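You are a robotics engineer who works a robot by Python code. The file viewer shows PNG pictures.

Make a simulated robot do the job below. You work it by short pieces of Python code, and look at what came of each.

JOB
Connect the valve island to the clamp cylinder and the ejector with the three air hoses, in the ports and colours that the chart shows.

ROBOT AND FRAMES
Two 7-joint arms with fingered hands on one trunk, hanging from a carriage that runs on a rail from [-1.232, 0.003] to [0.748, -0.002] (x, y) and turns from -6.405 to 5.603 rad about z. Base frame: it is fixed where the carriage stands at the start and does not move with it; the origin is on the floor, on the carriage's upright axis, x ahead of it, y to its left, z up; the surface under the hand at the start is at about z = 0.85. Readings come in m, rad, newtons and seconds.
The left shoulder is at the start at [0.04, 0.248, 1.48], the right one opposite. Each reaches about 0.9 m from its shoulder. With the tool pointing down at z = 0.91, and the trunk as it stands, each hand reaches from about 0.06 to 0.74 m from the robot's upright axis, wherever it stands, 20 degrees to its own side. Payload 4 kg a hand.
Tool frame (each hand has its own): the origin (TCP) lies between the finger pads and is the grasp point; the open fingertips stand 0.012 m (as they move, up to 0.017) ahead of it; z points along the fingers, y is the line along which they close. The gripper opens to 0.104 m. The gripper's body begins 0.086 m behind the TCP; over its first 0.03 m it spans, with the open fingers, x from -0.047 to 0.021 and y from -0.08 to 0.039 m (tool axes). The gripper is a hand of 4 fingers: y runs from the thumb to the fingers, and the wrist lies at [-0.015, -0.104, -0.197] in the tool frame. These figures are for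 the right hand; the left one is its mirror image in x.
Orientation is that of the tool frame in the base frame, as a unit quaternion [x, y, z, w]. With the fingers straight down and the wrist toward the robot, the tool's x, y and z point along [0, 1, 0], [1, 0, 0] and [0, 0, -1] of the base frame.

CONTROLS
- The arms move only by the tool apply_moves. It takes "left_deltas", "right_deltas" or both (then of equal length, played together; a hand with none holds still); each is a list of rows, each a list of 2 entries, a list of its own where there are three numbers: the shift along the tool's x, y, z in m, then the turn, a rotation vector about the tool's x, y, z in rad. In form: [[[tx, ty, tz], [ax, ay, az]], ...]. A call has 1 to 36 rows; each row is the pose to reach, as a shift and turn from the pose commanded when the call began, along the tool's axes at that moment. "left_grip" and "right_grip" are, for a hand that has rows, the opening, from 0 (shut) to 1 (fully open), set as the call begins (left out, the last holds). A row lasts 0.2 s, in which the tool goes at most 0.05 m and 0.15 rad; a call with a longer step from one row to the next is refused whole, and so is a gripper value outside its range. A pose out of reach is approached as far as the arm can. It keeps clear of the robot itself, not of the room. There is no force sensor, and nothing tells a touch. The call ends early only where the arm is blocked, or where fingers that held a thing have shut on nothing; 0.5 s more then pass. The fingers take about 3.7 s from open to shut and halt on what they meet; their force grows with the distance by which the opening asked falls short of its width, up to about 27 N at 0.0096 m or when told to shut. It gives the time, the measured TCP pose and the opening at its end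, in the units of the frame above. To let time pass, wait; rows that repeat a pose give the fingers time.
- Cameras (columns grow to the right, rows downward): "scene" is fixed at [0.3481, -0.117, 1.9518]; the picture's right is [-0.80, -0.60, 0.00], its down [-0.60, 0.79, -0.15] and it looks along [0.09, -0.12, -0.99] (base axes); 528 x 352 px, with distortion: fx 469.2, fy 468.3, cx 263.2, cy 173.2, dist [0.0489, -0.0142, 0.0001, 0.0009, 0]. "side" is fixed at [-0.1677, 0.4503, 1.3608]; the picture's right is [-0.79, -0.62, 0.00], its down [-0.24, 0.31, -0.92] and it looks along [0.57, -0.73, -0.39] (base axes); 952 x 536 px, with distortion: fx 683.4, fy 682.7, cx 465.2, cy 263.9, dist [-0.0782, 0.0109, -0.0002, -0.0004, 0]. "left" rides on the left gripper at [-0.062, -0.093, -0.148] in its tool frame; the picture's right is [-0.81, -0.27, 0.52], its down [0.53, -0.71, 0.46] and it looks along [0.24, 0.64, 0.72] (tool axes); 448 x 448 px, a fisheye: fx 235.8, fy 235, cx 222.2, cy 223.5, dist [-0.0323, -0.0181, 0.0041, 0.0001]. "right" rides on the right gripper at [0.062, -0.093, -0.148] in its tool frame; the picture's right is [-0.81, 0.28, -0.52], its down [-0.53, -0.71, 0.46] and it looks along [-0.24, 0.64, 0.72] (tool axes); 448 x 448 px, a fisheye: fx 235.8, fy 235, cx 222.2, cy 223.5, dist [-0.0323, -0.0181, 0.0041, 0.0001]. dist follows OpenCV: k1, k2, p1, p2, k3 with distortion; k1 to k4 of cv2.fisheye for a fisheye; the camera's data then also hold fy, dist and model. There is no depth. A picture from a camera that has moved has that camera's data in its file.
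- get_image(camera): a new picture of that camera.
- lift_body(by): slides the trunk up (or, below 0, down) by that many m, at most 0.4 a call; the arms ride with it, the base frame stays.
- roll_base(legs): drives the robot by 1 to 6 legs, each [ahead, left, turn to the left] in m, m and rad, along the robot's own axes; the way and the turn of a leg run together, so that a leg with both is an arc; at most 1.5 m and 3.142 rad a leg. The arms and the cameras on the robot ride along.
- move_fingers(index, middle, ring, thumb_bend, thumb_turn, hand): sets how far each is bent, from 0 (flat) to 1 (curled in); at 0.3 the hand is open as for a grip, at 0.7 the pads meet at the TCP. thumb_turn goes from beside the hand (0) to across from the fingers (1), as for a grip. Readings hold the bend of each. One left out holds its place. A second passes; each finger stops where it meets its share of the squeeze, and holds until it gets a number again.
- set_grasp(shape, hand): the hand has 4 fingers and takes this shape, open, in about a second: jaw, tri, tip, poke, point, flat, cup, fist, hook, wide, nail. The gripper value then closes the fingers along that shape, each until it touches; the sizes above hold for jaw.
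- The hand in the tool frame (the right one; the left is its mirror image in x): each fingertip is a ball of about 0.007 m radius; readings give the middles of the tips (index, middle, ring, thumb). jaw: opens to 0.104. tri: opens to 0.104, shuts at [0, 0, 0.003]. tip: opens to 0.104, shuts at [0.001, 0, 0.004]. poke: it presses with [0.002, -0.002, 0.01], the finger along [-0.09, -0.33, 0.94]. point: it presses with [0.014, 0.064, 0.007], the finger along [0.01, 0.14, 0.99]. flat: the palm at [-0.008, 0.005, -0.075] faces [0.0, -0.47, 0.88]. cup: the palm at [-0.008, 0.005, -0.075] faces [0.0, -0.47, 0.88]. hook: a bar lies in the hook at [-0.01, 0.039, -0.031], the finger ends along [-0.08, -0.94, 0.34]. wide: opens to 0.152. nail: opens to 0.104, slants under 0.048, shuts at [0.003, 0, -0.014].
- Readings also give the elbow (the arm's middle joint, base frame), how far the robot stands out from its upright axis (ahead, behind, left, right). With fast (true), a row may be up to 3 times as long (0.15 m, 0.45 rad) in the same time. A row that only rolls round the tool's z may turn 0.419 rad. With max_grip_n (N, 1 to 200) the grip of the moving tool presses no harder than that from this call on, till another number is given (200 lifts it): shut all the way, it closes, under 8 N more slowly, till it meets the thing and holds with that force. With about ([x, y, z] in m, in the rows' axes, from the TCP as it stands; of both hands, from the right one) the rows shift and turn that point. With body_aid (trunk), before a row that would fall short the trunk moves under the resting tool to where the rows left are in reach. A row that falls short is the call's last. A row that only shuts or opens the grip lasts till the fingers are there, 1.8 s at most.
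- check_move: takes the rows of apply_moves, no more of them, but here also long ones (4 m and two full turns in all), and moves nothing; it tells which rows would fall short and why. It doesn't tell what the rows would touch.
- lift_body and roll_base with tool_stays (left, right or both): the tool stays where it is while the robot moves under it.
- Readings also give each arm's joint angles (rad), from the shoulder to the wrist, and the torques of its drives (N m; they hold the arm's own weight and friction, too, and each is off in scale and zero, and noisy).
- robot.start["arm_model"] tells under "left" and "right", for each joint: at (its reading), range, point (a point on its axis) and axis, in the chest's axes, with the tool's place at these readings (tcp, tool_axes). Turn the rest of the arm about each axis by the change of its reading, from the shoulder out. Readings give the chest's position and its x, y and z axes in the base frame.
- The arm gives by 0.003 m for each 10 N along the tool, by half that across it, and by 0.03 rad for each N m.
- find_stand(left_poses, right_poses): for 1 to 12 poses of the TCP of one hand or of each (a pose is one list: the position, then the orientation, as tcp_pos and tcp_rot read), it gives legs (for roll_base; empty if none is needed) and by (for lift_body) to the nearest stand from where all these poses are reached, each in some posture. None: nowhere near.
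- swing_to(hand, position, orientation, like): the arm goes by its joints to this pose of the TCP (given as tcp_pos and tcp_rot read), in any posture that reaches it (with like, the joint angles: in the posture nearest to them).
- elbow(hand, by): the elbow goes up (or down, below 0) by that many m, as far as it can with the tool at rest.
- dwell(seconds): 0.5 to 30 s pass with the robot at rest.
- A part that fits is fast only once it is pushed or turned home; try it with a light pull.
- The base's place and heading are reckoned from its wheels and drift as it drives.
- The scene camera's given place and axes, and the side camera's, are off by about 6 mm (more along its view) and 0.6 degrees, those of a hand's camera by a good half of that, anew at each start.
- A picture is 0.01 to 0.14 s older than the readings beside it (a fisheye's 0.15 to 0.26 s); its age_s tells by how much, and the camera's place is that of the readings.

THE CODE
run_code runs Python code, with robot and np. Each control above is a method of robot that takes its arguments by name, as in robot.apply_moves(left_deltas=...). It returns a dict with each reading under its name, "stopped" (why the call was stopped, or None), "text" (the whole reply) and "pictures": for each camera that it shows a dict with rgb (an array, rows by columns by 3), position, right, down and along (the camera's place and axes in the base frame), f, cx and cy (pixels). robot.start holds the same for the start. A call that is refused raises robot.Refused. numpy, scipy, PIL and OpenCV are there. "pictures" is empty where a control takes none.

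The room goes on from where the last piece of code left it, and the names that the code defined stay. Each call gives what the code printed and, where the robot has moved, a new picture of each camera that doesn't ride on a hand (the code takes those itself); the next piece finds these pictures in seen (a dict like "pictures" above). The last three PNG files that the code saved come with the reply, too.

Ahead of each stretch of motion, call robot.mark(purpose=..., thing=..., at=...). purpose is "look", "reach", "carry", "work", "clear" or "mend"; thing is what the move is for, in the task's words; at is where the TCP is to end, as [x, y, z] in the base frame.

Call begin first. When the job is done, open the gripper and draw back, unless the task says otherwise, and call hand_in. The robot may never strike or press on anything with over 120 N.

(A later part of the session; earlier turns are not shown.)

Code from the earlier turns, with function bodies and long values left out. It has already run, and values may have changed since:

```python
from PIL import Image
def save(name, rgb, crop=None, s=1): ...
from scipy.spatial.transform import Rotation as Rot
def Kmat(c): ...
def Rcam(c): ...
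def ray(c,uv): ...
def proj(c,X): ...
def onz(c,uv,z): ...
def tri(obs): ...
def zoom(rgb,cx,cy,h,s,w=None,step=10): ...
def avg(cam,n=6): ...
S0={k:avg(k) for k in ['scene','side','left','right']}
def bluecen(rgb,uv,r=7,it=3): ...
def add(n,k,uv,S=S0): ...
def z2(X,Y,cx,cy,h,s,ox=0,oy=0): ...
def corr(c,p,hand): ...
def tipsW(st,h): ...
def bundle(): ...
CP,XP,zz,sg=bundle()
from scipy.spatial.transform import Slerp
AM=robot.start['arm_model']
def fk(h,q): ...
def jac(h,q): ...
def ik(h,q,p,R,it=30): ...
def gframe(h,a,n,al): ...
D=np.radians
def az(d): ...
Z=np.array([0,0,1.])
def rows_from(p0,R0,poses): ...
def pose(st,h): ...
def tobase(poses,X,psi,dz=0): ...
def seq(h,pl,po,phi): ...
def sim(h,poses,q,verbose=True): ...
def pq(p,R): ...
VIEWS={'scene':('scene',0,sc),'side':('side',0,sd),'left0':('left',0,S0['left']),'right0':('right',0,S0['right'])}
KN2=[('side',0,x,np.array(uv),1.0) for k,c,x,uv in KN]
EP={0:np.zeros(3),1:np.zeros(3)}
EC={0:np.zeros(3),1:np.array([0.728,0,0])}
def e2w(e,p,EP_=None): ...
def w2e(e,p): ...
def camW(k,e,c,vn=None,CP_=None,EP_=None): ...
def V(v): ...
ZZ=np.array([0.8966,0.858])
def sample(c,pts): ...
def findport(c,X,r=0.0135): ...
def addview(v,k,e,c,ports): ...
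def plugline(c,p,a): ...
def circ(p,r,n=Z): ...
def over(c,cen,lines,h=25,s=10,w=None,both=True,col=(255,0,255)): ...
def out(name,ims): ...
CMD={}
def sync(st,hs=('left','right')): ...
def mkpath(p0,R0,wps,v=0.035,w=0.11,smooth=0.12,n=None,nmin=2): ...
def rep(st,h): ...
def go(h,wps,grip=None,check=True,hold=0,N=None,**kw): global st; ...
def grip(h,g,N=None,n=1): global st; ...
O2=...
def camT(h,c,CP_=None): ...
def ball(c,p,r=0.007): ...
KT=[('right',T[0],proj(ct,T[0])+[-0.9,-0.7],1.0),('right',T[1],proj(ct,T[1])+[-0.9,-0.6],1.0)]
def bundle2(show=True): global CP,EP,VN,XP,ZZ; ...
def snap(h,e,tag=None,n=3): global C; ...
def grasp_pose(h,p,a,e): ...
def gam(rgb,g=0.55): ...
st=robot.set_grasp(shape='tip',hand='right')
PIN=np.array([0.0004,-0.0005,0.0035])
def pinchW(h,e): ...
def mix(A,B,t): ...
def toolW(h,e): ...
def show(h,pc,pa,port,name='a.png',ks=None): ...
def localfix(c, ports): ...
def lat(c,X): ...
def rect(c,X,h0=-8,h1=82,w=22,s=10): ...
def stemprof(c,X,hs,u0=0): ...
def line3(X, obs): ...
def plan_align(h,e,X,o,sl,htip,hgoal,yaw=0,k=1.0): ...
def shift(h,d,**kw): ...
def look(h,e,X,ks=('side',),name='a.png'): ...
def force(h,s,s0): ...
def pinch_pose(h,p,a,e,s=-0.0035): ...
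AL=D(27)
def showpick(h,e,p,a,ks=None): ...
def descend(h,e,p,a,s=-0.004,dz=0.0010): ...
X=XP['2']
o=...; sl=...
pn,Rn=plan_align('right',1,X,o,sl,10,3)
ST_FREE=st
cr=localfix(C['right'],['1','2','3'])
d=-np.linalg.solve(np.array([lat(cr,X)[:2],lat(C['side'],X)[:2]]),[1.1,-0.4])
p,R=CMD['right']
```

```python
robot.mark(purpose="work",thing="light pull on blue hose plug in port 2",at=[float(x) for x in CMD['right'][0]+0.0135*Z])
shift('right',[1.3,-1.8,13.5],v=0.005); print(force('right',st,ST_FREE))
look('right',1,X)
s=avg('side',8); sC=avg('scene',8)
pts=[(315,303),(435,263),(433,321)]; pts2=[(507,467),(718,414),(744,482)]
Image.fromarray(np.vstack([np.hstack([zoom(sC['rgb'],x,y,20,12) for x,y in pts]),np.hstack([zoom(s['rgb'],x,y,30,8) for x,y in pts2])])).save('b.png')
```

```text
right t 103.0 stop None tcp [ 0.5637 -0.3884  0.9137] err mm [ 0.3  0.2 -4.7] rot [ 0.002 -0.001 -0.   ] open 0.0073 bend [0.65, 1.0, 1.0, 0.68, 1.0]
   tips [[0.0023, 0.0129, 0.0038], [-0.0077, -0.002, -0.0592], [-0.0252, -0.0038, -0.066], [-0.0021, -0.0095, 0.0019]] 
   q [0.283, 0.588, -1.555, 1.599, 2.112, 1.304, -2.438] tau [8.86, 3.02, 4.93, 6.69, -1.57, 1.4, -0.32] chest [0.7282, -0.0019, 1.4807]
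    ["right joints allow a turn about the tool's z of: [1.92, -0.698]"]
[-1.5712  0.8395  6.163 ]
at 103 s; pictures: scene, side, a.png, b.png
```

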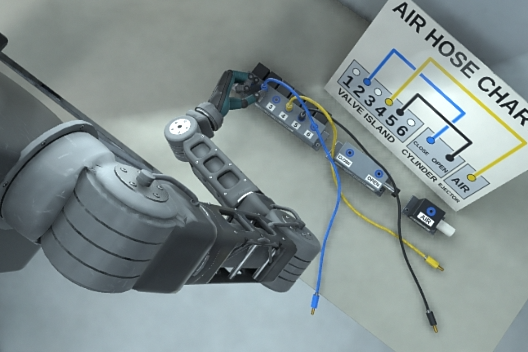

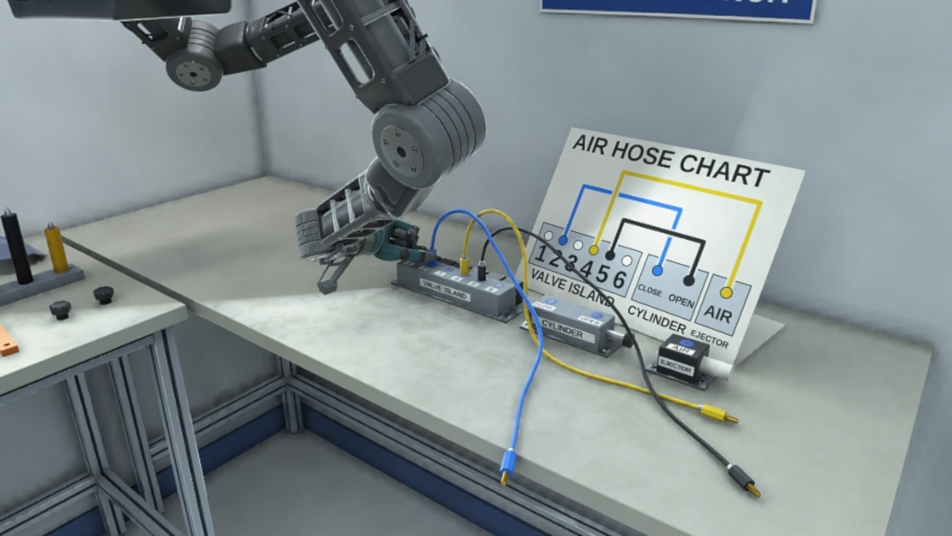

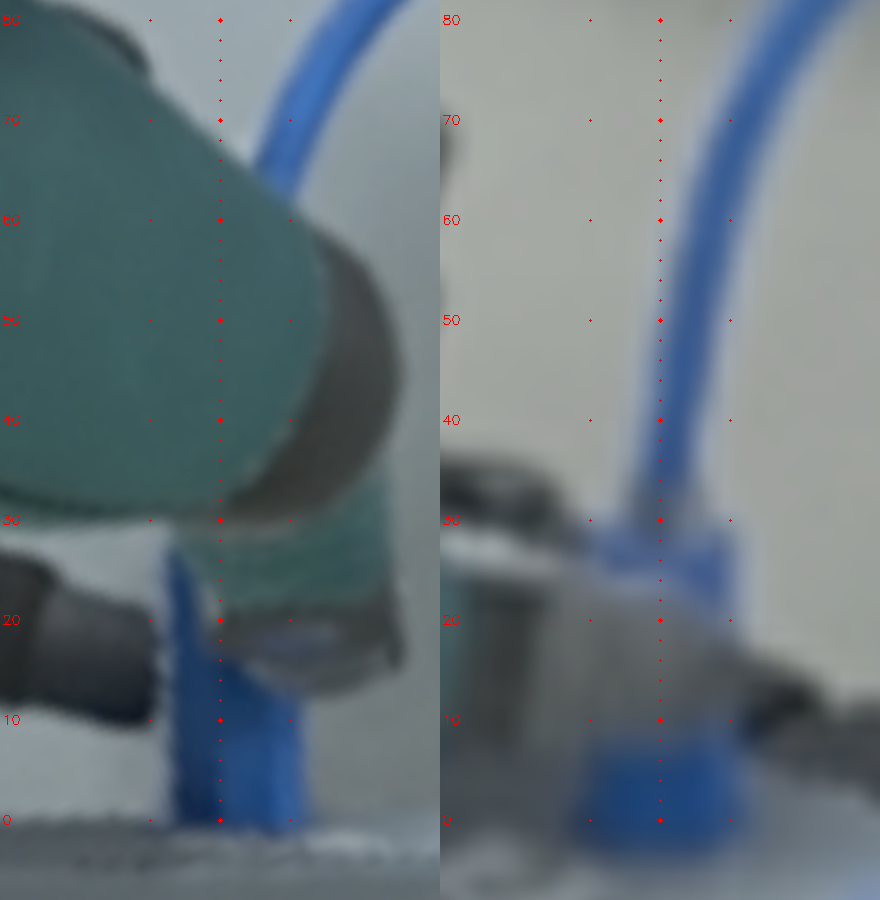

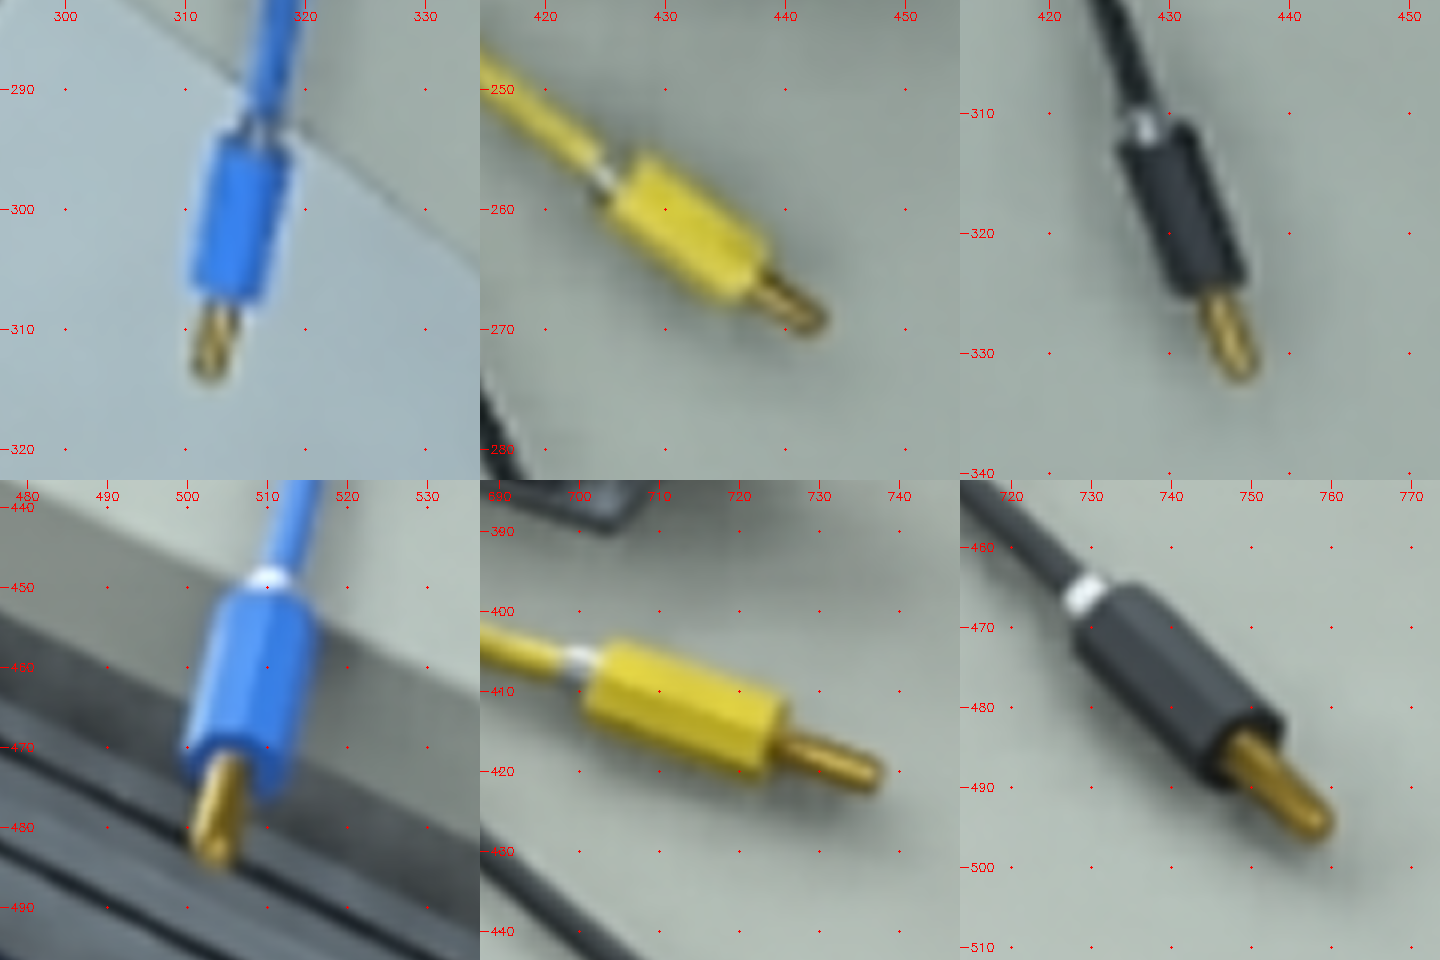

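```python
cs_,sd_=C['scene'],C['side']
FE={}
data={'B':((315,303),(507,467),0,[(243,220),(208,382)],[(251,692),(214,862)]),
'Y':((435,263),(718,414),480,[(690,231),(825,328)],[(686,712),(878,778)]),
'K':((433,321),(744,482),960,[(1183,210),(1243,380)],[(1180,688),(1322,828)])}
for n,(c1,c2,ox,u1,u2) in data.items():
    r=[tri([(cs_,z2(*p1,*c1,20,12,ox,0)),(sd_,z2(*p2,*c2,30,8,ox,480))]) for p1,p2 in zip(u1,u2)]
    d=r[1][0]-r[0][0]; FE[n]=(r[0][0],d/np.linalg.norm(d)); print(n,r,FE[n][1],np.degrees(np.arctan2(d[1],d[0])),np.linalg.norm(d))
def dens(P_,n=200):
    P_=np.array(P_,float); t=np.r_[0,np.cumsum(np.linalg.norm(np.diff(P_,axis=0),axis=1))]; s=np.linspace(0,t[-1],n); return np.c_[np.interp(s,t,P_[:,0]),np.interp(s,t,P_[:,1])]
def curve(A,B):
    B=dens(B); o=[]
    for a_ in A:
        r=[tri([(cs_,a_),(sd_,b)]) for b in B]; r=[x for x in r if 0.84<x[0][2]<1.1]; x=min(r,key=lambda x:np.abs(x[1][1]).sum()); o.append(np.r_[x[0],np.abs(x[1][1]).sum()])
    return np.array(o)
print('Y',curve([(303,97),(320,109),(333,126),(333,150),(334,175),(345,198),(365,215),(400,237)],[(466,240),(472,217),(488,210),(508,217),(521,240),(524,290),(529,325),(545,355),(580,372),(640,388),(700,406)]))
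print('B',curve([(272,79),(295,93),(315,120),(330,152),(339,185),(333,215),(322,252)],[(432,235),(440,215),(460,210),(485,222),(505,255),(528,297),(539,330),(537,360),(521,400),(512,445)]))
print('K',curve([(340,124),(360,147),(385,175),(396,195),(398,230),(410,270)],[(484,250),(495,232),(520,229),(550,245),(590,280),(620,315),(640,350),(650,385),(680,422),(728,465)]))
def path_stats(h,poses,q):
    ch=np.array([0,0,1.48]); p0,R0,_,_=fk(h,q); p0=p0+ch; Q=[np.array(q)]; em=0; K=[]
    for p,R in poses:
        n=int(max(np.linalg.norm(p-p0)/0.05,Rot.from_matrix(R0.T@R).magnitude()/0.15))+1; sl=Slerp([0,1],Rot.from_matrix([R0,R]))
        for t in np.linspace(0,1,n+1)[1:]:
            q,e,P_=ik(h,q,p0+(p-p0)*t-ch,sl(t).as_matrix(),5); em=max(em,e); Q.append(q)
        K.append(q); p0,R0=p,R
    Q=np.array(Q); rg=np.array(AM[h]['range'])
    return dict(err=round(em,4),j6=round(np.abs(Q[:,5]).min(),2),lim=np.round(np.minimum(Q-rg[:,0],rg[:,1]-Q).min(0),2),travel=round(np.abs(np.diff(Q,axis=0)).sum(),1)),np.array(K)
def seq2(n,po,phi):
    p,a_=FE[n]; a_=a_*[1,1,0]; Rg=gframe('left',a_,-Z,AL); Ri=gframe('left',-Z,-az(phi),D(23))
    return [(p+0.04*Z,Rg),(p+0.005*Z,Rg),(p+0.04*Z,Rg),(XP[po]+0.08*Z,Ri),(XP[po]+0.01*Z,Ri),(XP[po]+0.04*Z+0.04*az(phi),Ri)]
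full=seq2('B','CLOSE',128)+seq2('K','OPEN',128)+seq2('Y','AIR',128)
for X_,psi in [(0.0,-90),(0.1,-90),(0.2,-90),(0.28,-90),(0.0,-65),(0.1,-65),(0.2,-65),(-0.1,-65)]:
    print(X_,psi,path_stats('left',tobase(full,X_,D(psi)),st['left_joint angles'])[0])
```

```text
B [(array([ 0.1808, -0.0786,  0.8498]), [array([-0.2,  0. ]), array([ 0.3, -0. ])]), (array([ 0.1679, -0.0507,  0.8446]), [array([-0.1,  0. ]), array([ 0.1, -0. ])])] [-0.4158  0.894  -0.1667] 114.94419791151338 0.031225870589166958
Y [(array([ 0.023 , -0.3078,  0.8574]), [array([-0.3, -0.1]), array([ 0.6, -0.1])]), (array([-0.0072, -0.3083,  0.8571]), [array([-0.2, -0. ]), array([ 0.3, -0.1])])] [-0.9998 -0.0161 -0.0079] -179.0773509966679 0.03017170215633801
K [(array([-0.0444, -0.2052,  0.8563]), [array([0.1, 0. ]), array([-0.1,  0. ])]), (array([-0.0692, -0.1867,  0.8574]), [array([0.1, 0. ]), array([-0.2,  0. ])])] [-0.8016  0.5968  0.0361] 143.32858897096915 0.0309931767633174
Y [[ 0.4645 -0.4009  1.0068  0.2   ]
 [ 0.4209 -0.3984  1.0155  0.1   ]
 [ 0.38   -0.3936  0.9869  0.    ]
 [ 0.3501 -0.3565  0.9692  0.    ]
 [ 0.3189 -0.3037  1.0224  0.    ]
 [ 0.2615 -0.3095  0.8506  0.1   ]
 [ 0.201  -0.3057  0.8486  0.3   ]
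 [ 0.1093 -0.3117  0.853   0.3   ]]
B [[ 0.5421 -0.3983  0.9904  0.2   ]
 [ 0.4839 -0.3983  1.0032  0.3   ]
 [ 0.4183 -0.3849  0.975   0.1   ]
 [ 0.3528 -0.3594  0.9264  0.1   ]
 [ 0.2924 -0.3197  0.8826  0.4   ]
 [ 0.2708 -0.244   0.9788  0.    ]
 [ 0.2312 -0.1767  0.85    0.    ]]
K [[ 0.3708 -0.4039  0.9929  0.1   ]
 [ 0.3093 -0.3924  0.9803  0.3   ]
 [ 0.2279 -0.3881  0.9326  0.2   ]
 [ 0.1792 -0.3742  0.9003  0.1   ]
 [ 0.1353 -0.3102  0.9153  0.1   ]
 [ 0.0519 -0.263   0.859   0.2   ]]
0.0 -90 {'err': np.float64(0.0058), 'j6': np.float64(0.13), 'lim': array([0.57, 0.58, 0.83, 0.28, 0.84, 0.39, 1.75]), 'travel': np.float64(37.9)}
0.1 -90 {'err': np.float64(0.0), 'j6': np.float64(0.19), 'lim': array([0.89, 0.53, 0.84, 0.32, 1.53, 0.39, 1.74]), 'travel': np.float64(29.3)}
0.2 -90 {'err': np.float64(0.0), 'j6': np.float64(0.35), 'lim': array([1.06, 0.24, 0.95, 0.39, 1.69, 0.39, 1.47]), 'travel': np.float64(26.7)}
0.28 -90 {'err': np.float64(0.136), 'j6': np.float64(0.43), 'lim': array([1.19, 0.  , 0.93, 0.43, 1.81, 0.39, 1.24]), 'travel': np.float64(26.9)}
0.0 -65 {'err': np.float64(0.0), 'j6': np.float64(0.02), 'lim': array([0.82, 0.46, 1.25, 0.43, 1.11, 0.39, 1.98]), 'travel': np.float64(35.8)}
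0.1 -65 {'err': np.float64(0.0), 'j6': np.float64(0.45), 'lim': array([0.93, 0.33, 1.07, 0.43, 1.37, 0.39, 2.02]), 'travel': np.float64(30.3)}
0.2 -65 {'err': np.float64(0.0063), 'j6': np.float64(0.5), 'lim': array([1.04, 0.  , 0.88, 0.45, 1.63, 0.39, 1.91]), 'travel': np.float64(28.7)}
-0.1 -65 {'err': np.float64(0.0), 'j6': np.float64(0.0), 'lim': array([0.67, 0.25, 1.43, 0.45, 1.16, 0.39, 1.72]), 'travel': np.float64(32.0)}
at 103 s; pictures: none, as the robot has not moved
```

```python
ZT=ZZ[1]-0.0068
E=[onz(cs_,z2(X_,Y_,315,303,20,12),ZT) for X_,Y_ in [(120,0),(245,93),(298,125),(478,270)]]; print(np.array(E))
print([onz(sd_,z2(X_,Y_,507,467,30,8,0,480),ZT) for X_,Y_ in [(0,488),(215,588),(320,625),(478,700)]])
YE=np.mean([e[1] for e in E])
def sd_table(p):
    dy=p[1]-YE; dz=p[2]-ZT
    return np.hypot(max(dy,0),max(dz,0))+min(max(dy,dz),0)
def frameB(hd,droop,be,al):
    a_=az(hd)*np.cos(D(droop))-Z*np.sin(D(droop)); R0=gframe('left',a_,-Z,0); n_=R0[:,2]*np.cos(D(be))+R0[:,1]*np.sin(D(be)); return gframe('left',a_,n_,D(al)),n_
pB,aB=FE['B']
for s_,hd,be,back in [(-3,115,30,1),(-3,110,30,1),(-3,110,35,1),(-2,112,33,1),(-3,110,35,2),(-1,112,30,1),(-4,112,40,1.5)]:
    R,n_=frameB(hd,9,be,27); c0=pB+s_/1000*aB-back/1000*n_; y=R[:,1]; z=R[:,2]
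    th=lambda o:[sd_table(c0-o*y+t*(-0.9*z-0.42*y))-r for t,r in[(0,.008),(.02,.01),(.045,.014)]]
    print(s_,hd,be,back,'index shut/open',np.round([1000*(sd_table(c0+o*y)-.008) for o in(.012,.018)],1),'thumb',np.round(1000*np.array(th(.012)+th(.018)),1),'wrist',round(sd_table(c0+R@[0.015,-0.104,-0.2]),3),'cam',round(sd_table(c0+R@[-0.062,-0.093,-0.151]),3))
def mk2(wl,wr,**kw):
    n=max(len(mkpath(*CMD['left'],wl,**kw)),len(mkpath(*CMD['right'],wr,**kw)))
    return mkpath(*CMD['left'],wl,n=n,**kw),mkpath(*CMD['right'],wr,n=n,**kw)
def go2(wl,wr,gl=None,gr=None,dry=False,**kw):
    global st
    pl,pr=mk2(wl,wr,**kw); a_=dict(left_deltas=rows_from(*CMD['left'],pl),right_deltas=rows_from(*CMD['right'],pr))
    t=robot.check_move(**a_)['text']
    if dry: print(len(pl),t); return
    if 'every row is in reach' not in t: raise RuntimeError(t)
    if gl is not None: a_['left_grip']=gl
    if gr is not None: a_['right_grip']=gr
    st=robot.apply_moves(**a_); CMD['left']=pl[-1]; CMD['right']=pr[-1]; rep(st,'left'); rep(st,'right')
Robs=gframe('right',az(75),-Z,0)
RB_,nB=frameB(112,9,33,27)
p0,R0=CMD['right']; pl0,Rl0=CMD['left']
WR=[(p0+0.035*az(48)+0.02*Z,R0),(np.array([0.60,-0.33,1.01]),mix(R0,Robs,0.45)),(np.array([0.54,-0.35,1.10]),Robs)]
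WL=[(np.array([0.81,-0.33,1.08]),mix(Rl0,RB_,0.5)),(np.array([0.765,-0.085,0.97]),RB_)]
go2(WL,WR,dry=True)
print(tri([(cs_,(-20,150)),(sd_,(10,212))]) if 0 else '', onz(sd_,(24,283),0.87),onz(sd_,(62,270),0.87))
```

```text
[[ 0.2228 -0.0974  0.8504]
 [ 0.1939 -0.0978  0.8504]
 [ 0.1826 -0.0991  0.8504]
 [ 0.1403 -0.0981  0.8504]]
[array([ 0.2378, -0.0939,  0.8504]), array([ 0.1983, -0.094 ,  0.8504]), array([ 0.1813, -0.0962,  0.8504]), array([ 0.1539, -0.0959,  0.8504])]
-3 115 30 1 index shut/open [7.2 7.3] thumb [12.7 12.  15.2 14.5 13.2 14.7] wrist 0.113 cam 0.13
-3 110 30 1 index shut/open [7.9 8.3] thumb [11.8  9.7 12.2 13.1 10.4 11.1] wrist 0.112 cam 0.121
-3 110 35 1 index shut/open [8.6 9.5] thumb [11.5  9.   9.3 12.7  9.8  8.2] wrist 0.097 cam 0.111
-2 112 33 1 index shut/open [8.8 9.2] thumb [12.9 11.  12.3 14.3 12.  11.5] wrist 0.103 cam 0.119
-3 110 35 2 index shut/open [ 9.3 10.2] thumb [11.8  9.4 10.1 13.  10.1  8.9] wrist 0.098 cam 0.111
-1 112 30 1 index shut/open [9.1 9.2] thumb [14.  12.3 14.4 15.5 13.2 13.7] wrist 0.112 cam 0.125
-4 112 40 1.5 index shut/open [ 8.7 10.1] thumb [10.8  8.7  7.8 12.   9.7  7. ] wrist 0.081 cam 0.104
17 right hand would fall short: row 10, 11, 12, 13, 14, 15, 16, 17 (row 10: joint 5 at its end (1 is at the shoulder); short by 0.014 m and 0.087 rad; another posture of the arm reaches the last pose; with body_aid the robot looks for a place from which the rows are in reach)
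left fingertips at the last pose, as now bent (base frame): [[0.714, -0.092, 1.001], [0.715, -0.109, 0.997], [0.719, -0.126, 0.997], [0.81, -0.071, 0.938]]
right fingertips at the last pose, as now bent (base frame): [[0.552, -0.352, 1.095], [0.536, -0.358, 1.158], [0.53, -0.374, 1.165], [0.53, -0.35, 1.097]]
 [1.1326 0.0773 0.87  ] [1.138  0.0061 0.87  ]
at 103 s; pictures: scene, side
```

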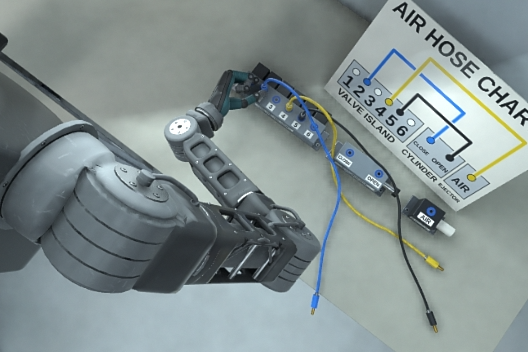

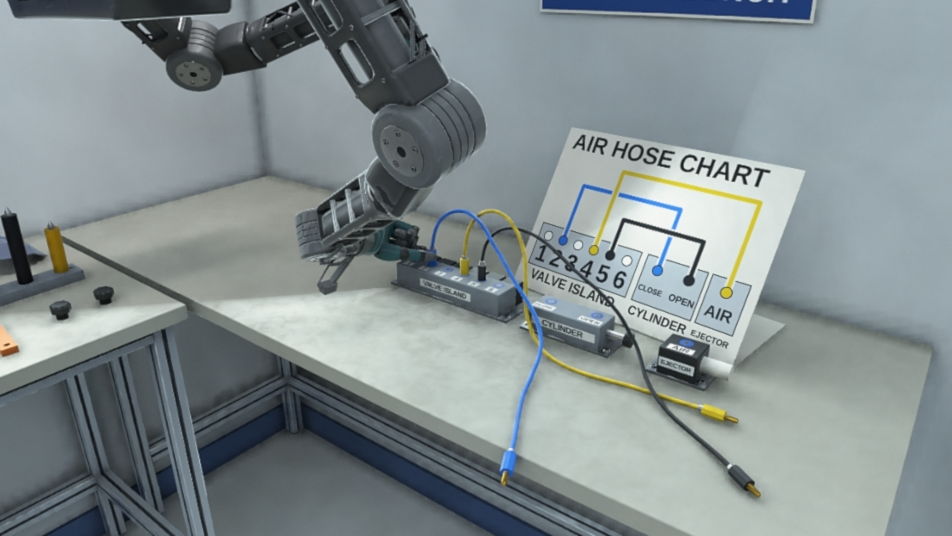

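```python
Robs=gframe('right',-Z,-az(105),D(25)); PCAM=np.array([-0.165,-0.41,1.02]); pobs=PCAM-Robs@[0.062,-0.093,-0.148]; print(pobs)
ct=camT('right',S0['right']); print(proj(ct,np.array([Robs.T@(XP[n]-pobs) for n in('CLOSE','OPEN','AIR','6')])))
RB_,nB=frameB(113,9,15,27)
WR=[(p0+0.035*az(48)+0.02*Z,R0),(np.array([0.60,-0.32,0.985]),mix(R0,Robs,0.3)),(np.array([0.55,-0.31,1.03]),Robs)]
WL=[(np.array([0.80,-0.33,1.07]),mix(Rl0,RB_,0.5)),(np.array([0.76,-0.085,0.94]),RB_)]
go2(WL,WR,dry=True)
dx=np.array([0.578,0,0])
print(robot.check_move(right_deltas=rows_from(p0,R0,WR+[(pobs+dx,Robs)]))['text'])
ch=np.array(st['chest position']); CA=np.array(st['chest axes']).T
sim('right',[(CA.T@(p-ch)+[0,0,1.48],CA.T@R) for p,R in WR+[(pobs+dx,Robs)]],st['right_joint angles'])
for s_,hd,be,back in [(-5,113,15,0),(-5,113,22,0),(-5,113,15,1.5),(-5,110,10,1.5)]:
    R,n_=frameB(hd,9,be,27); c0=pB+s_/1000*aB-back/1000*n_; y=R[:,1]
    print(s_,hd,be,back,'index shut/open',np.round([1000*(sd_table(c0+o*y)-.008) for o in(.012,.018)],1))
```

```text
[-0.0337 -0.5408  1.0136]
[[221.648   71.4079]
 [210.5995  68.1541]
 [177.3883  59.8471]
 [231.4198  74.5357]]
17 every row is in reach
left fingertips at the last pose, as now bent (base frame): [[0.704, -0.098, 0.955], [0.707, -0.114, 0.949], [0.712, -0.131, 0.948], [0.812, -0.064, 0.924]]
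right fingertips at the last pose, as now bent (base frame): [[0.562, -0.31, 1.025], [0.535, -0.263, 1.061], [0.533, -0.264, 1.079], [0.541, -0.316, 1.03]]
every row is in reach
right fingertips at the last pose, as now bent (base frame): [[0.557, -0.541, 1.009], [0.53, -0.494, 1.045], [0.528, -0.495, 1.063], [0.535, -0.547, 1.013]]
   [ 0.24  0.58 -1.55  1.69  2.09  1.37 -2.52] 0.0 0.09 elb [ 0.11 -0.4   1.2 ]
   [ 0.25  0.8  -1.65  1.98  1.99  1.2  -2.6 ] 0.0 0.15 elb [ 0.1  -0.46  1.24]
   [ 0.49  1.32 -1.72  2.12  1.2   0.47 -1.86] 0.0 0.32 elb [ 0.09 -0.55  1.38]
   [ 0.94  0.96 -1.79  1.57  0.76  0.39 -1.02] 0.0 0.19 elb [ 0.21 -0.5   1.35]
-5 113 15 0 index shut/open [3.5 2.2]
-5 113 22 0 index shut/open [4.3 3.7]
-5 113 15 1.5 index shut/open [4.3 3.2]
-5 110 10 1.5 index shut/open [4.2 2.9]
at 103 s; pictures: scene, side
```

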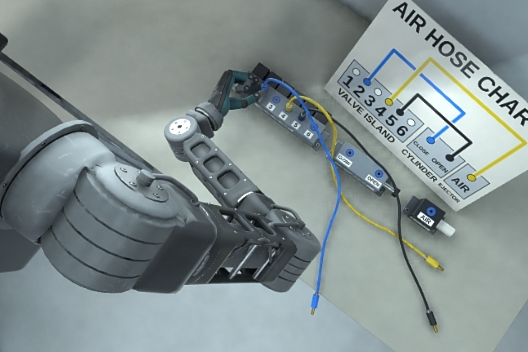

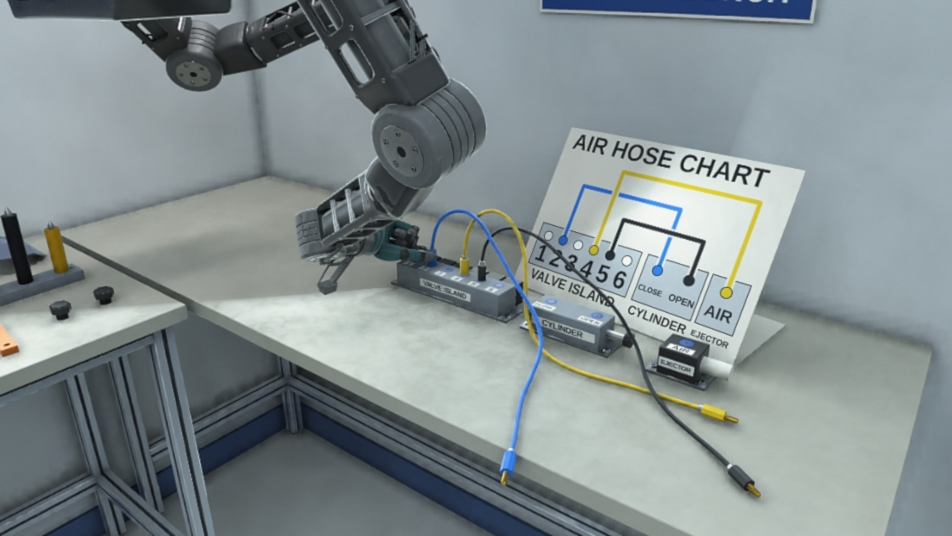

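```python
robot.mark(purpose="clear",thing="blue hose plug in port 2",at=[0.55,-0.31,1.03])
grip('right',0.21)
st=robot.set_grasp(shape='tip',hand='left')
go2(WL,WR,gl=0.22)
robot.mark(purpose="reach",thing="blue air hose, cylinder end",at=[0.184,-0.085,0.855])
b0=(np.array(st['chest position']),np.array(st['chest axes']).T)
st=robot.roll_base(legs=[[0,-0.578,0]]); print(st['text'])
```

```text
right t 104.3 stop None tcp [ 0.5634 -0.39    0.916 ] err mm [ 0.  -1.4 -2.4] rot [-0.002  0.002 -0.004] open 0.0221 bend [0.6, 0.95, 0.96, 0.61, 1.0]
   tips [[0.0001, 0.018, 0.0039], [-0.0085, -0.0026, -0.0516], [-0.0244, -0.0069, -0.0559], [0.0004, -0.0195, 0.0034]] 
   q [0.284, 0.59, -1.553, 1.602, 2.112, 1.307, -2.442] tau [6.08, 1.43, 3.46, 5.76, -0.65, 0.46, -0.07] chest [0.7279, -0.002, 1.4808]
    ["right joints allow a turn about the tool's z of: [1.92, -0.698]"]
left t 109.2 stop None tcp [ 0.7578 -0.0838  0.9406] err mm [-2.2  1.2  0.6] rot [-0.001 -0.004 -0.002] open 0.021 bend [0.6, 0.93, 0.95, 0.62, 1.0]
   tips [[0.0006, 0.0178, 0.0043], [0.0093, -0.0044, -0.0471], [0.0247, -0.0065, -0.0545], [0.0001, -0.0193, 0.0028]] 
   q [0.113, 0.962, -1.529, 2.077, 0.326, -0.178, 0.187] tau [3.28, 4.84, 1.1, 7.08, 0.11, 0.91, -0.06] chest [0.728, -0.0021, 1.4811]
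    ["left joints allow a turn about the tool's z of: [4.538, -1.92]", "right joints allow a turn about the tool's z of: [4.363, -0.175]"]
right t 109.2 stop None tcp [ 0.5499 -0.3105  1.0283] err mm [-0.1 -0.5 -1.7] rot [ 0.003 -0.003 -0.004] open 0.0219 bend [0.6, 0.93, 0.95, 0.61, 1.0]
   tips [[0.0001, 0.018, 0.0039], [-0.0093, -0.0044, -0.0468], [-0.0244, -0.0069, -0.0559], [0.0004, -0.0195, 0.0034]] 
   q [0.599, 1.307, -1.845, 2.115, 1.234, 0.503, -1.876] tau [4.14, 7.7, 4.06, 5.46, -0.01, 0.96, -0.11] chest [0.728, -0.0021, 1.4811]
    ["left joints allow a turn about the tool's z of: [4.538, -1.92]", "right joints allow a turn about the tool's z of: [4.363, -0.175]"]
clock: 112.7
left_tcp_pos: [0.1896, -0.084, 0.9417]
left_tcp_rot: [0.794, -0.576, -0.197, 0.018]
left_opening: 0.021
left_shape: tip
left_bend: [0.6, 0.93, 0.95, 0.62, 1.0]
left_fingertips: [[0.0006, 0.0178, 0.0043], [0.0093, -0.0044, -0.0471], [0.0247, -0.0065, -0.0545], [0.0001, -0.0193, 0.0028]]
left_joint angles: [0.115, 0.962, -1.531, 2.077, 0.326, -0.18, 0.188]
left_joint torques: [3.06, 4.29, 1.73, 6.7, -0.1, 0.88, 0.0]
left_elbow: [0.6558, -0.0702, 1.2724]
right_tcp_pos: [-0.0196, -0.3072, 1.0288]
right_tcp_rot: [0.515, 0.667, -0.328, 0.426]
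right_opening: 0.0219
right_shape: tip
right_bend: [0.6, 0.93, 0.95, 0.61, 1.0]
right_fingertips: [[0.0001, 0.018, 0.0039], [-0.0093, -0.0044, -0.0468], [-0.0244, -0.0069, -0.0559], [0.0004, -0.0195, 0.0034]]
right_joint angles: [0.599, 1.306, -1.843, 2.117, 1.237, 0.503, -1.88]
right_joint torques: [4.46, 8.42, 3.77, 5.51, -0.17, 0.84, -0.06]
right_elbow: [-0.3947, -0.0969, 1.3788]
trunk travel left (down, up): [-0.603, 0.16]
robot x, y, heading: [0.1608, -0.0029, -1.58]
stands out: [0.329, 0.094, 0.564, 0.626]
chest position: [0.1588, -0.0003, 1.4811]
chest axes: [[-0.0053, -1.0, 0.0], [1.0, -0.0053, -0.0001], [0.0001, 0.0, 1.0]]
at 113 s; pictures: scene, side
```

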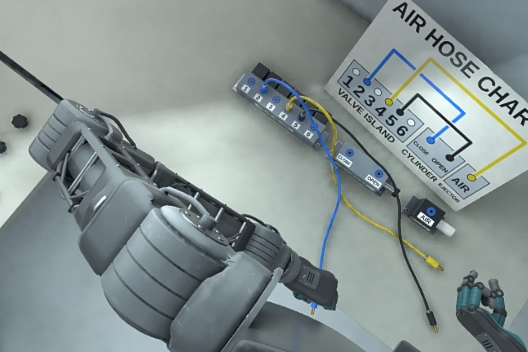

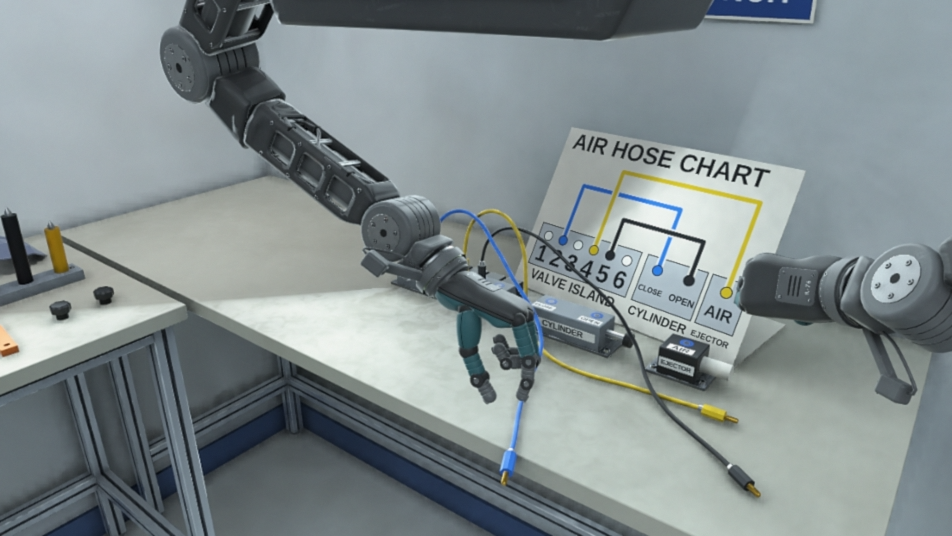

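```python
sync(st); EP[2]=np.array([0.0,0.001,0.0]); EC[2]=np.array([0.159,0,0])
snap('left',2)
save('b.png',np.hstack([C['left']['rgb'],C['right']['rgb']]),None,2)
TW=np.array([e2w(2,x)[0] for x in tipsW(st,'left')]); T=np.array(st['left_fingertips'])
out('a.png',[over(C['left'],pB,[ball(C['left'],t) for t in TW[[0,3]]]+plugline(C['left'],pB,aB),40,6),over(C['T'],T[0],[ball(C['T'],t) for t in T[[0,3]]],24,10),over(C['side'],TW[[0,3]].mean(0),[ball(C['side'],t) for t in TW[[0,3]]],30,8)])
```

```text
at 113 s; pictures: b.png, a.png
```

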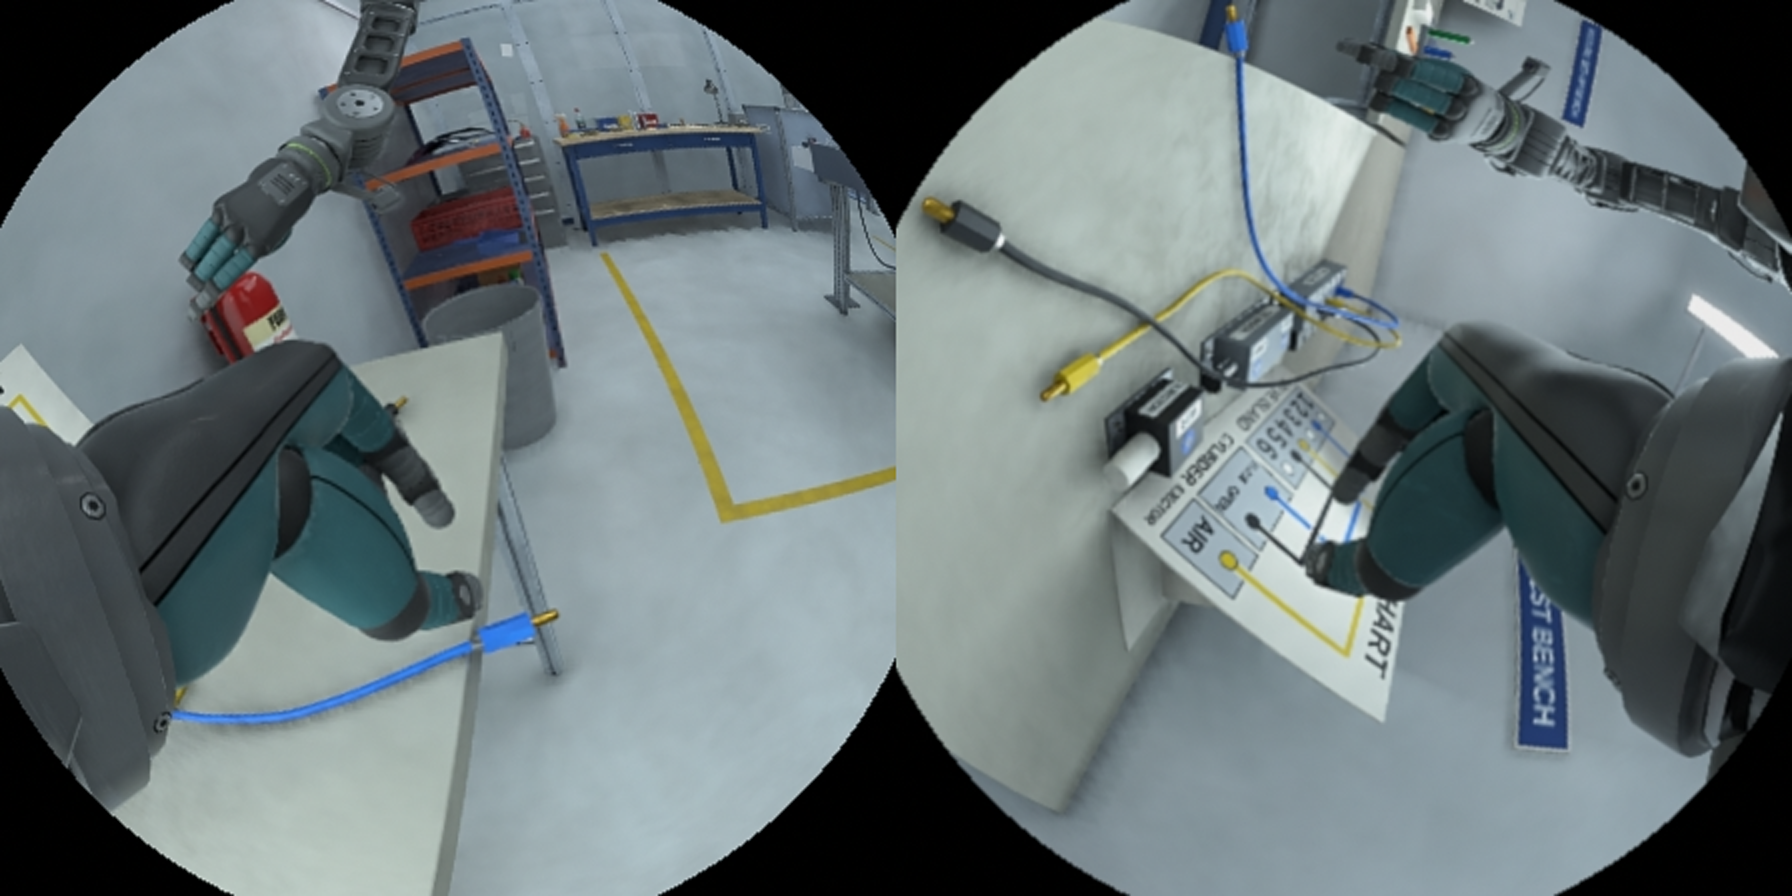

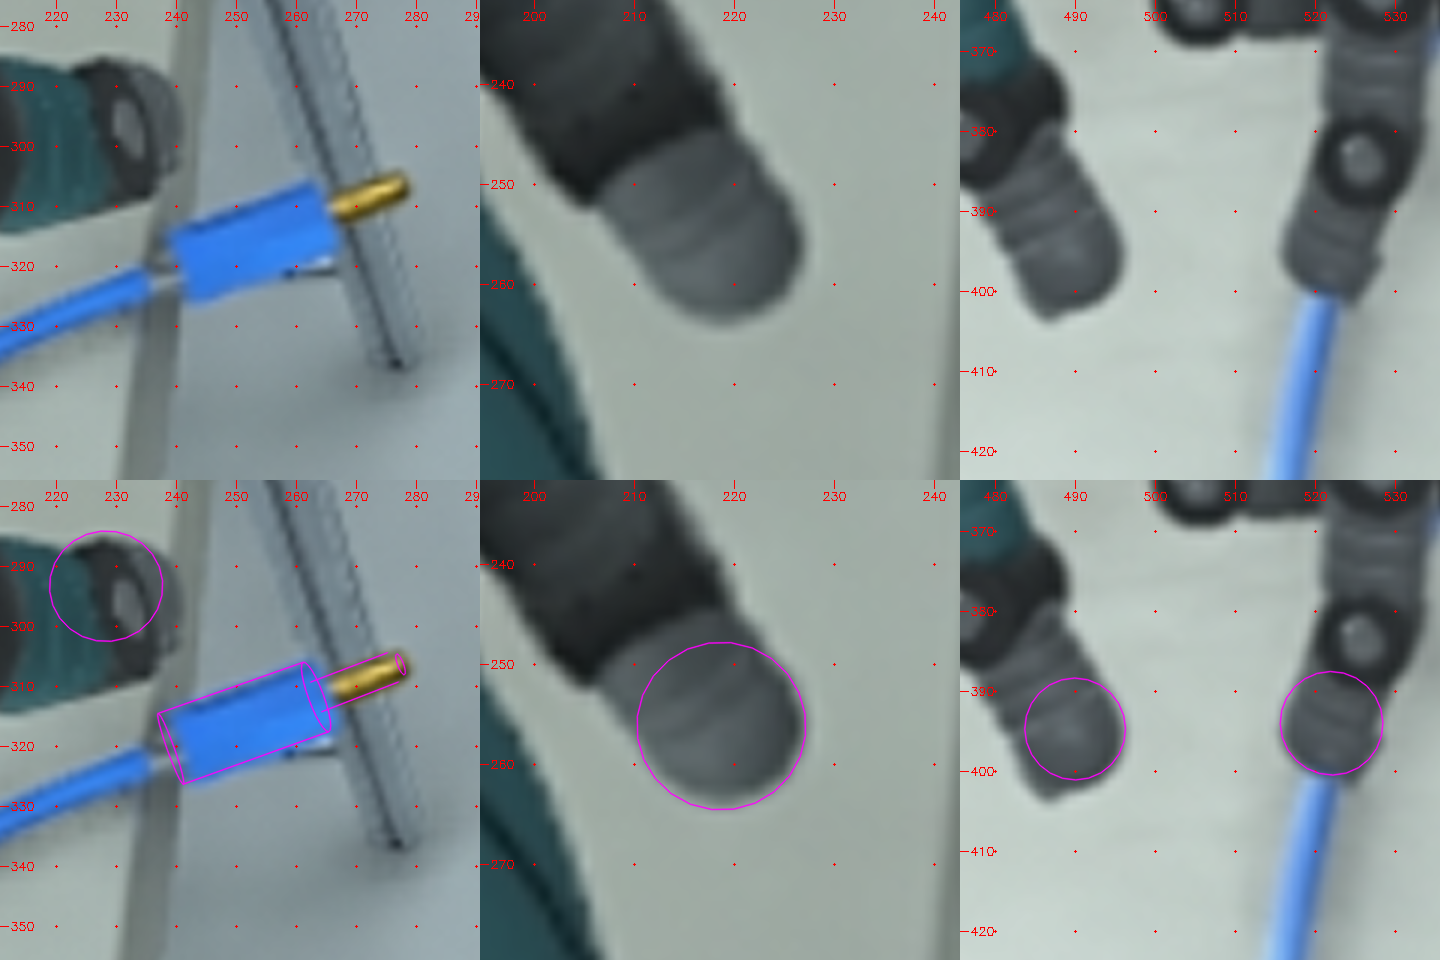

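```python
for n,key in [('B','fB'),('Y','pY3'),('K','pK3')]:
    c1,c2,ox,u1,u2=data[n]; XP[key]=FE[n][0]
    O2+=[(key,'scene',np.array(z2(*u1[0],*c1,20,12,ox,0)),.3),(key,'side',np.array(z2(*u2[0],*c2,30,8,ox,480)),.35)]
VIEWS['l2']=('left',2,avg('left',3)); O2.append(('fB','l2',proj(C['left'],pB)+[1.2,-0.3],.35))
for x,o in zip(tipsW(st,'left')[[0,3]],[(-0.3,0.6),(0.2,1.0)]): KN2.append(('side',2,x,proj(C['side'],e2w(2,x)[0])+o,0.9))
KT.append(('left',T[0],proj(C['T'],T[0])+[0,-0.8],1.0))
addview('r5','right',2,avg('right',3),['OPEN','AIR'])
out('a.png',[over(C['right'],FE[n][0],plugline(C['right'],*FE[n]),30,8) for n in 'BYK'])
def simW(h,poses):
    ch=np.array(st['chest position']); CA=np.array(st['chest axes']).T
    return sim(h,[(CA.T@(p-ch)+[0,0,1.48],CA.T@R) for p,R in poses],st[h+'_joint angles'])
Ri=gframe('left',-Z,-az(128),D(24))
for be in (15,0):
    R,n_=frameB(112,9,be,27); print(be)
    simW('left',[(pB+0.03*Z,R),(pB,R),(pB+0.05*Z,R),(np.array([0.24,-0.25,0.99]),mix(R,Ri,0.55)),(XP['CLOSE']+0.08*Z,Ri),(XP['CLOSE']+0.01*Z,Ri)])
```

```text
r5 OPEN [179.99 183.63] [-9.1  4.9  0. ]
r5 AIR [145.42 220.33] [-6.   4.1  0. ]
15
   [ 0.15  0.83 -1.6   1.84  0.35 -0.06  0.16] 0.0 0.12 elb [0.08 0.47 1.24]
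   [ 0.17  0.77 -1.64  1.72  0.36  0.01  0.16] 0.0 0.12 elb [0.08 0.45 1.23]
   [ 0.14  0.87 -1.58  1.92  0.36 -0.11  0.15] 0.0 0.1 elb [0.07 0.48 1.25]
   [-0.32  0.78 -0.97  2.27 -0.48 -0.79  0.17] 0.0 0.23 elb [-0.02  0.46  1.24]
   [-0.22  0.56 -0.89  1.87 -1.21 -0.89  0.36] 0.0 0.15 elb [-0.01  0.4   1.2 ]
   [-0.17  0.48 -0.93  1.59 -1.37 -0.85  0.59] 0.0 0.14 elb [0.01 0.38 1.18]
0
   [ 0.09  0.78 -1.48  1.93  0.34 -0.46  0.23] 0.0 0.15 elb [0.06 0.46 1.23]
   [ 0.09  0.73 -1.5   1.82  0.37 -0.4   0.21] 0.0 0.11 elb [0.07 0.44 1.22]
   [ 0.07  0.81 -1.46  2.    0.34 -0.51  0.23] 0.0 0.1 elb [0.06 0.46 1.23]
   [-0.05  0.79 -1.23  2.27 -0.45 -1.06  0.3 ] 0.0 0.17 elb [0.04 0.46 1.23]
   [ 0.01  0.67 -1.17  1.87 -1.09 -1.08  0.46] 0.0 0.13 elb [0.05 0.43 1.21]
   [ 0.02  0.57 -1.2   1.59 -1.22 -1.02  0.65] 0.0 0.14 elb [0.06 0.4  1.19]
at 113 s; pictures: a.png
```

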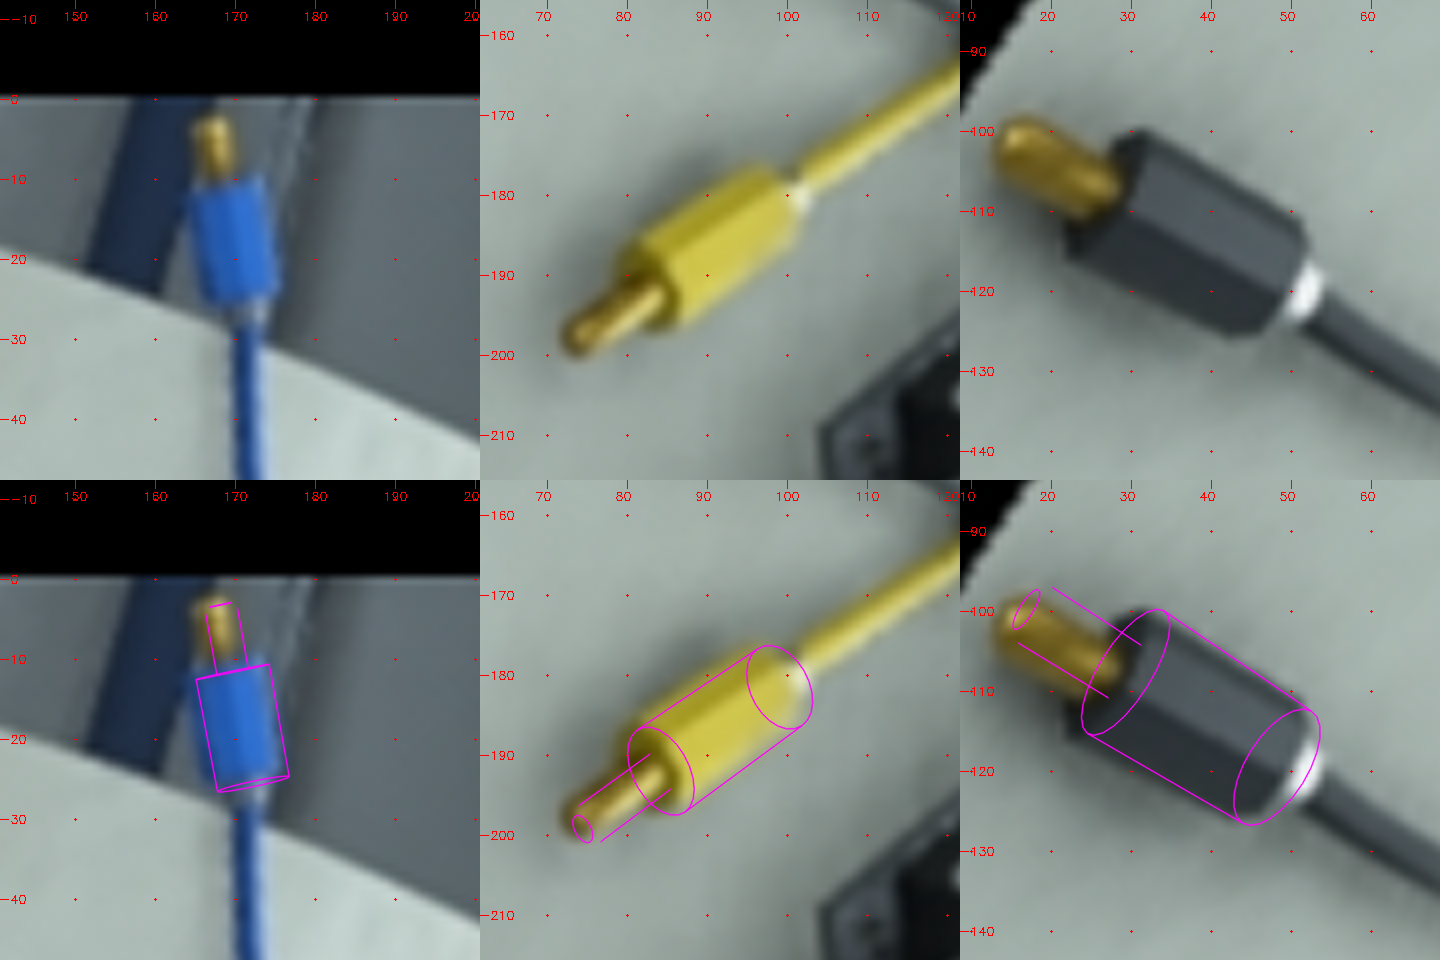

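```python
O2[:]=[o for o in O2 if o[1]!='r5']
for key,o in [('fB',(-0.9,-0.5)),('pY3',(-1.0,-0.4)),('pK3',(-1.6,-0.3))]: O2.append((key,'r5',proj(C['right'],XP[key])+o,.4))
out('c.png',[over(C['right'],XP[n],[circ(XP[n],r) for r in(.009,.003)],20,12) for n in('OPEN','AIR')])
bundle2()
pB=XP['fB']; print(pB)
RB_,nB=frameB(112,9,6,27); pg=w2e(2,pB-0.004*aB-0.001*nB)-RB_@PIN
pr0,Rr0=CMD['right']
robot.mark(purpose="reach",thing="blue air hose, cylinder end",at=[float(x) for x in pg])
go2([(pg-0.022*nB,RB_)],[(np.array([-0.04,-0.42,1.02]),Robs),(pobs,Robs)],gl=0.2)
snap('left',2)
showpick('left',2,pB,aB,[('left',40,6),('side',30,8)])
save('b.png',np.hstack([C['left']['rgb'],C['right']['rgb']]),None,2)
```

```text
chi2 75.9 dof 181 ZZ [0.8955 0.8571] [0.0005 0.0005] EP {0: array([0., 0., 0.]), 1: array([ 0.0003,  0.0016, -0.0002]), 2: array([0.0003, 0.0006, 0.0008])}
{'scene': array([ 0.0003, -0.0008,  0.0076, -0.006 , -0.0052,  0.002 ]), 'side': array([ 0.0023, -0.0015,  0.002 ,  0.004 , -0.0001,  0.0042]), 'left': array([ 0.0002, -0.0034,  0.0037, -0.0013,  0.0003, -0.0044]), 'right': array([-0.0004,  0.0036, -0.0054, -0.0059, -0.002 , -0.0019])}
[ 0.181  -0.0784  0.8498]
left t 115.0 stop None tcp [ 0.1838 -0.0779  0.8755] err mm [ 0.6  1.2 -1. ] rot [0.001 0.001 0.   ] open 0.0197 bend [0.61, 0.93, 0.95, 0.62, 1.0]
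   tips [[0.0006, 0.0178, 0.0043], [0.0093, -0.0044, -0.0471], [0.0247, -0.0065, -0.0545], [-0.0006, -0.0184, 0.0026]] 
   q [0.115, 0.812, -1.538, 1.89, 0.349, -0.288, 0.204] tau [3.18, 3.8, 1.62, 6.7, -0.01, 0.69, -0.12] chest [0.1582, -0.0002, 1.4819]
    ["left joints allow a turn about the tool's z of: [0.698, -1.745]", "right joints allow a turn about the tool's z of: [4.189, -4.014]"]
right t 115.0 stop None tcp [-0.0338 -0.542   1.014 ] err mm [-0.1 -1.2  0.4] rot [ 0.001  0.001 -0.005] open 0.0219 bend [0.6, 0.93, 0.95, 0.61, 1.0]
   tips [[0.0001, 0.018, 0.0039], [-0.0093, -0.0044, -0.0468], [-0.0244, -0.0069, -0.0559], [0.0004, -0.0195, 0.0034]] 
   q [1.021, 0.951, -1.908, 1.548, 0.85, 0.435, -1.059] tau [12.64, 5.19, 7.52, 2.68, 0.32, 0.9, -0.08] chest [0.1582, -0.0002, 1.4819]
    ["left joints allow a turn about the tool's z of: [0.698, -1.745]", "right joints allow a turn about the tool's z of: [4.189, -4.014]"]
tips s,lat,z [[ -2.2733  14.4523  23.3439]
 [ -3.7446 -21.2127  21.5548]]
at 115 s; pictures: scene, side, c.png, a.png, b.png
```

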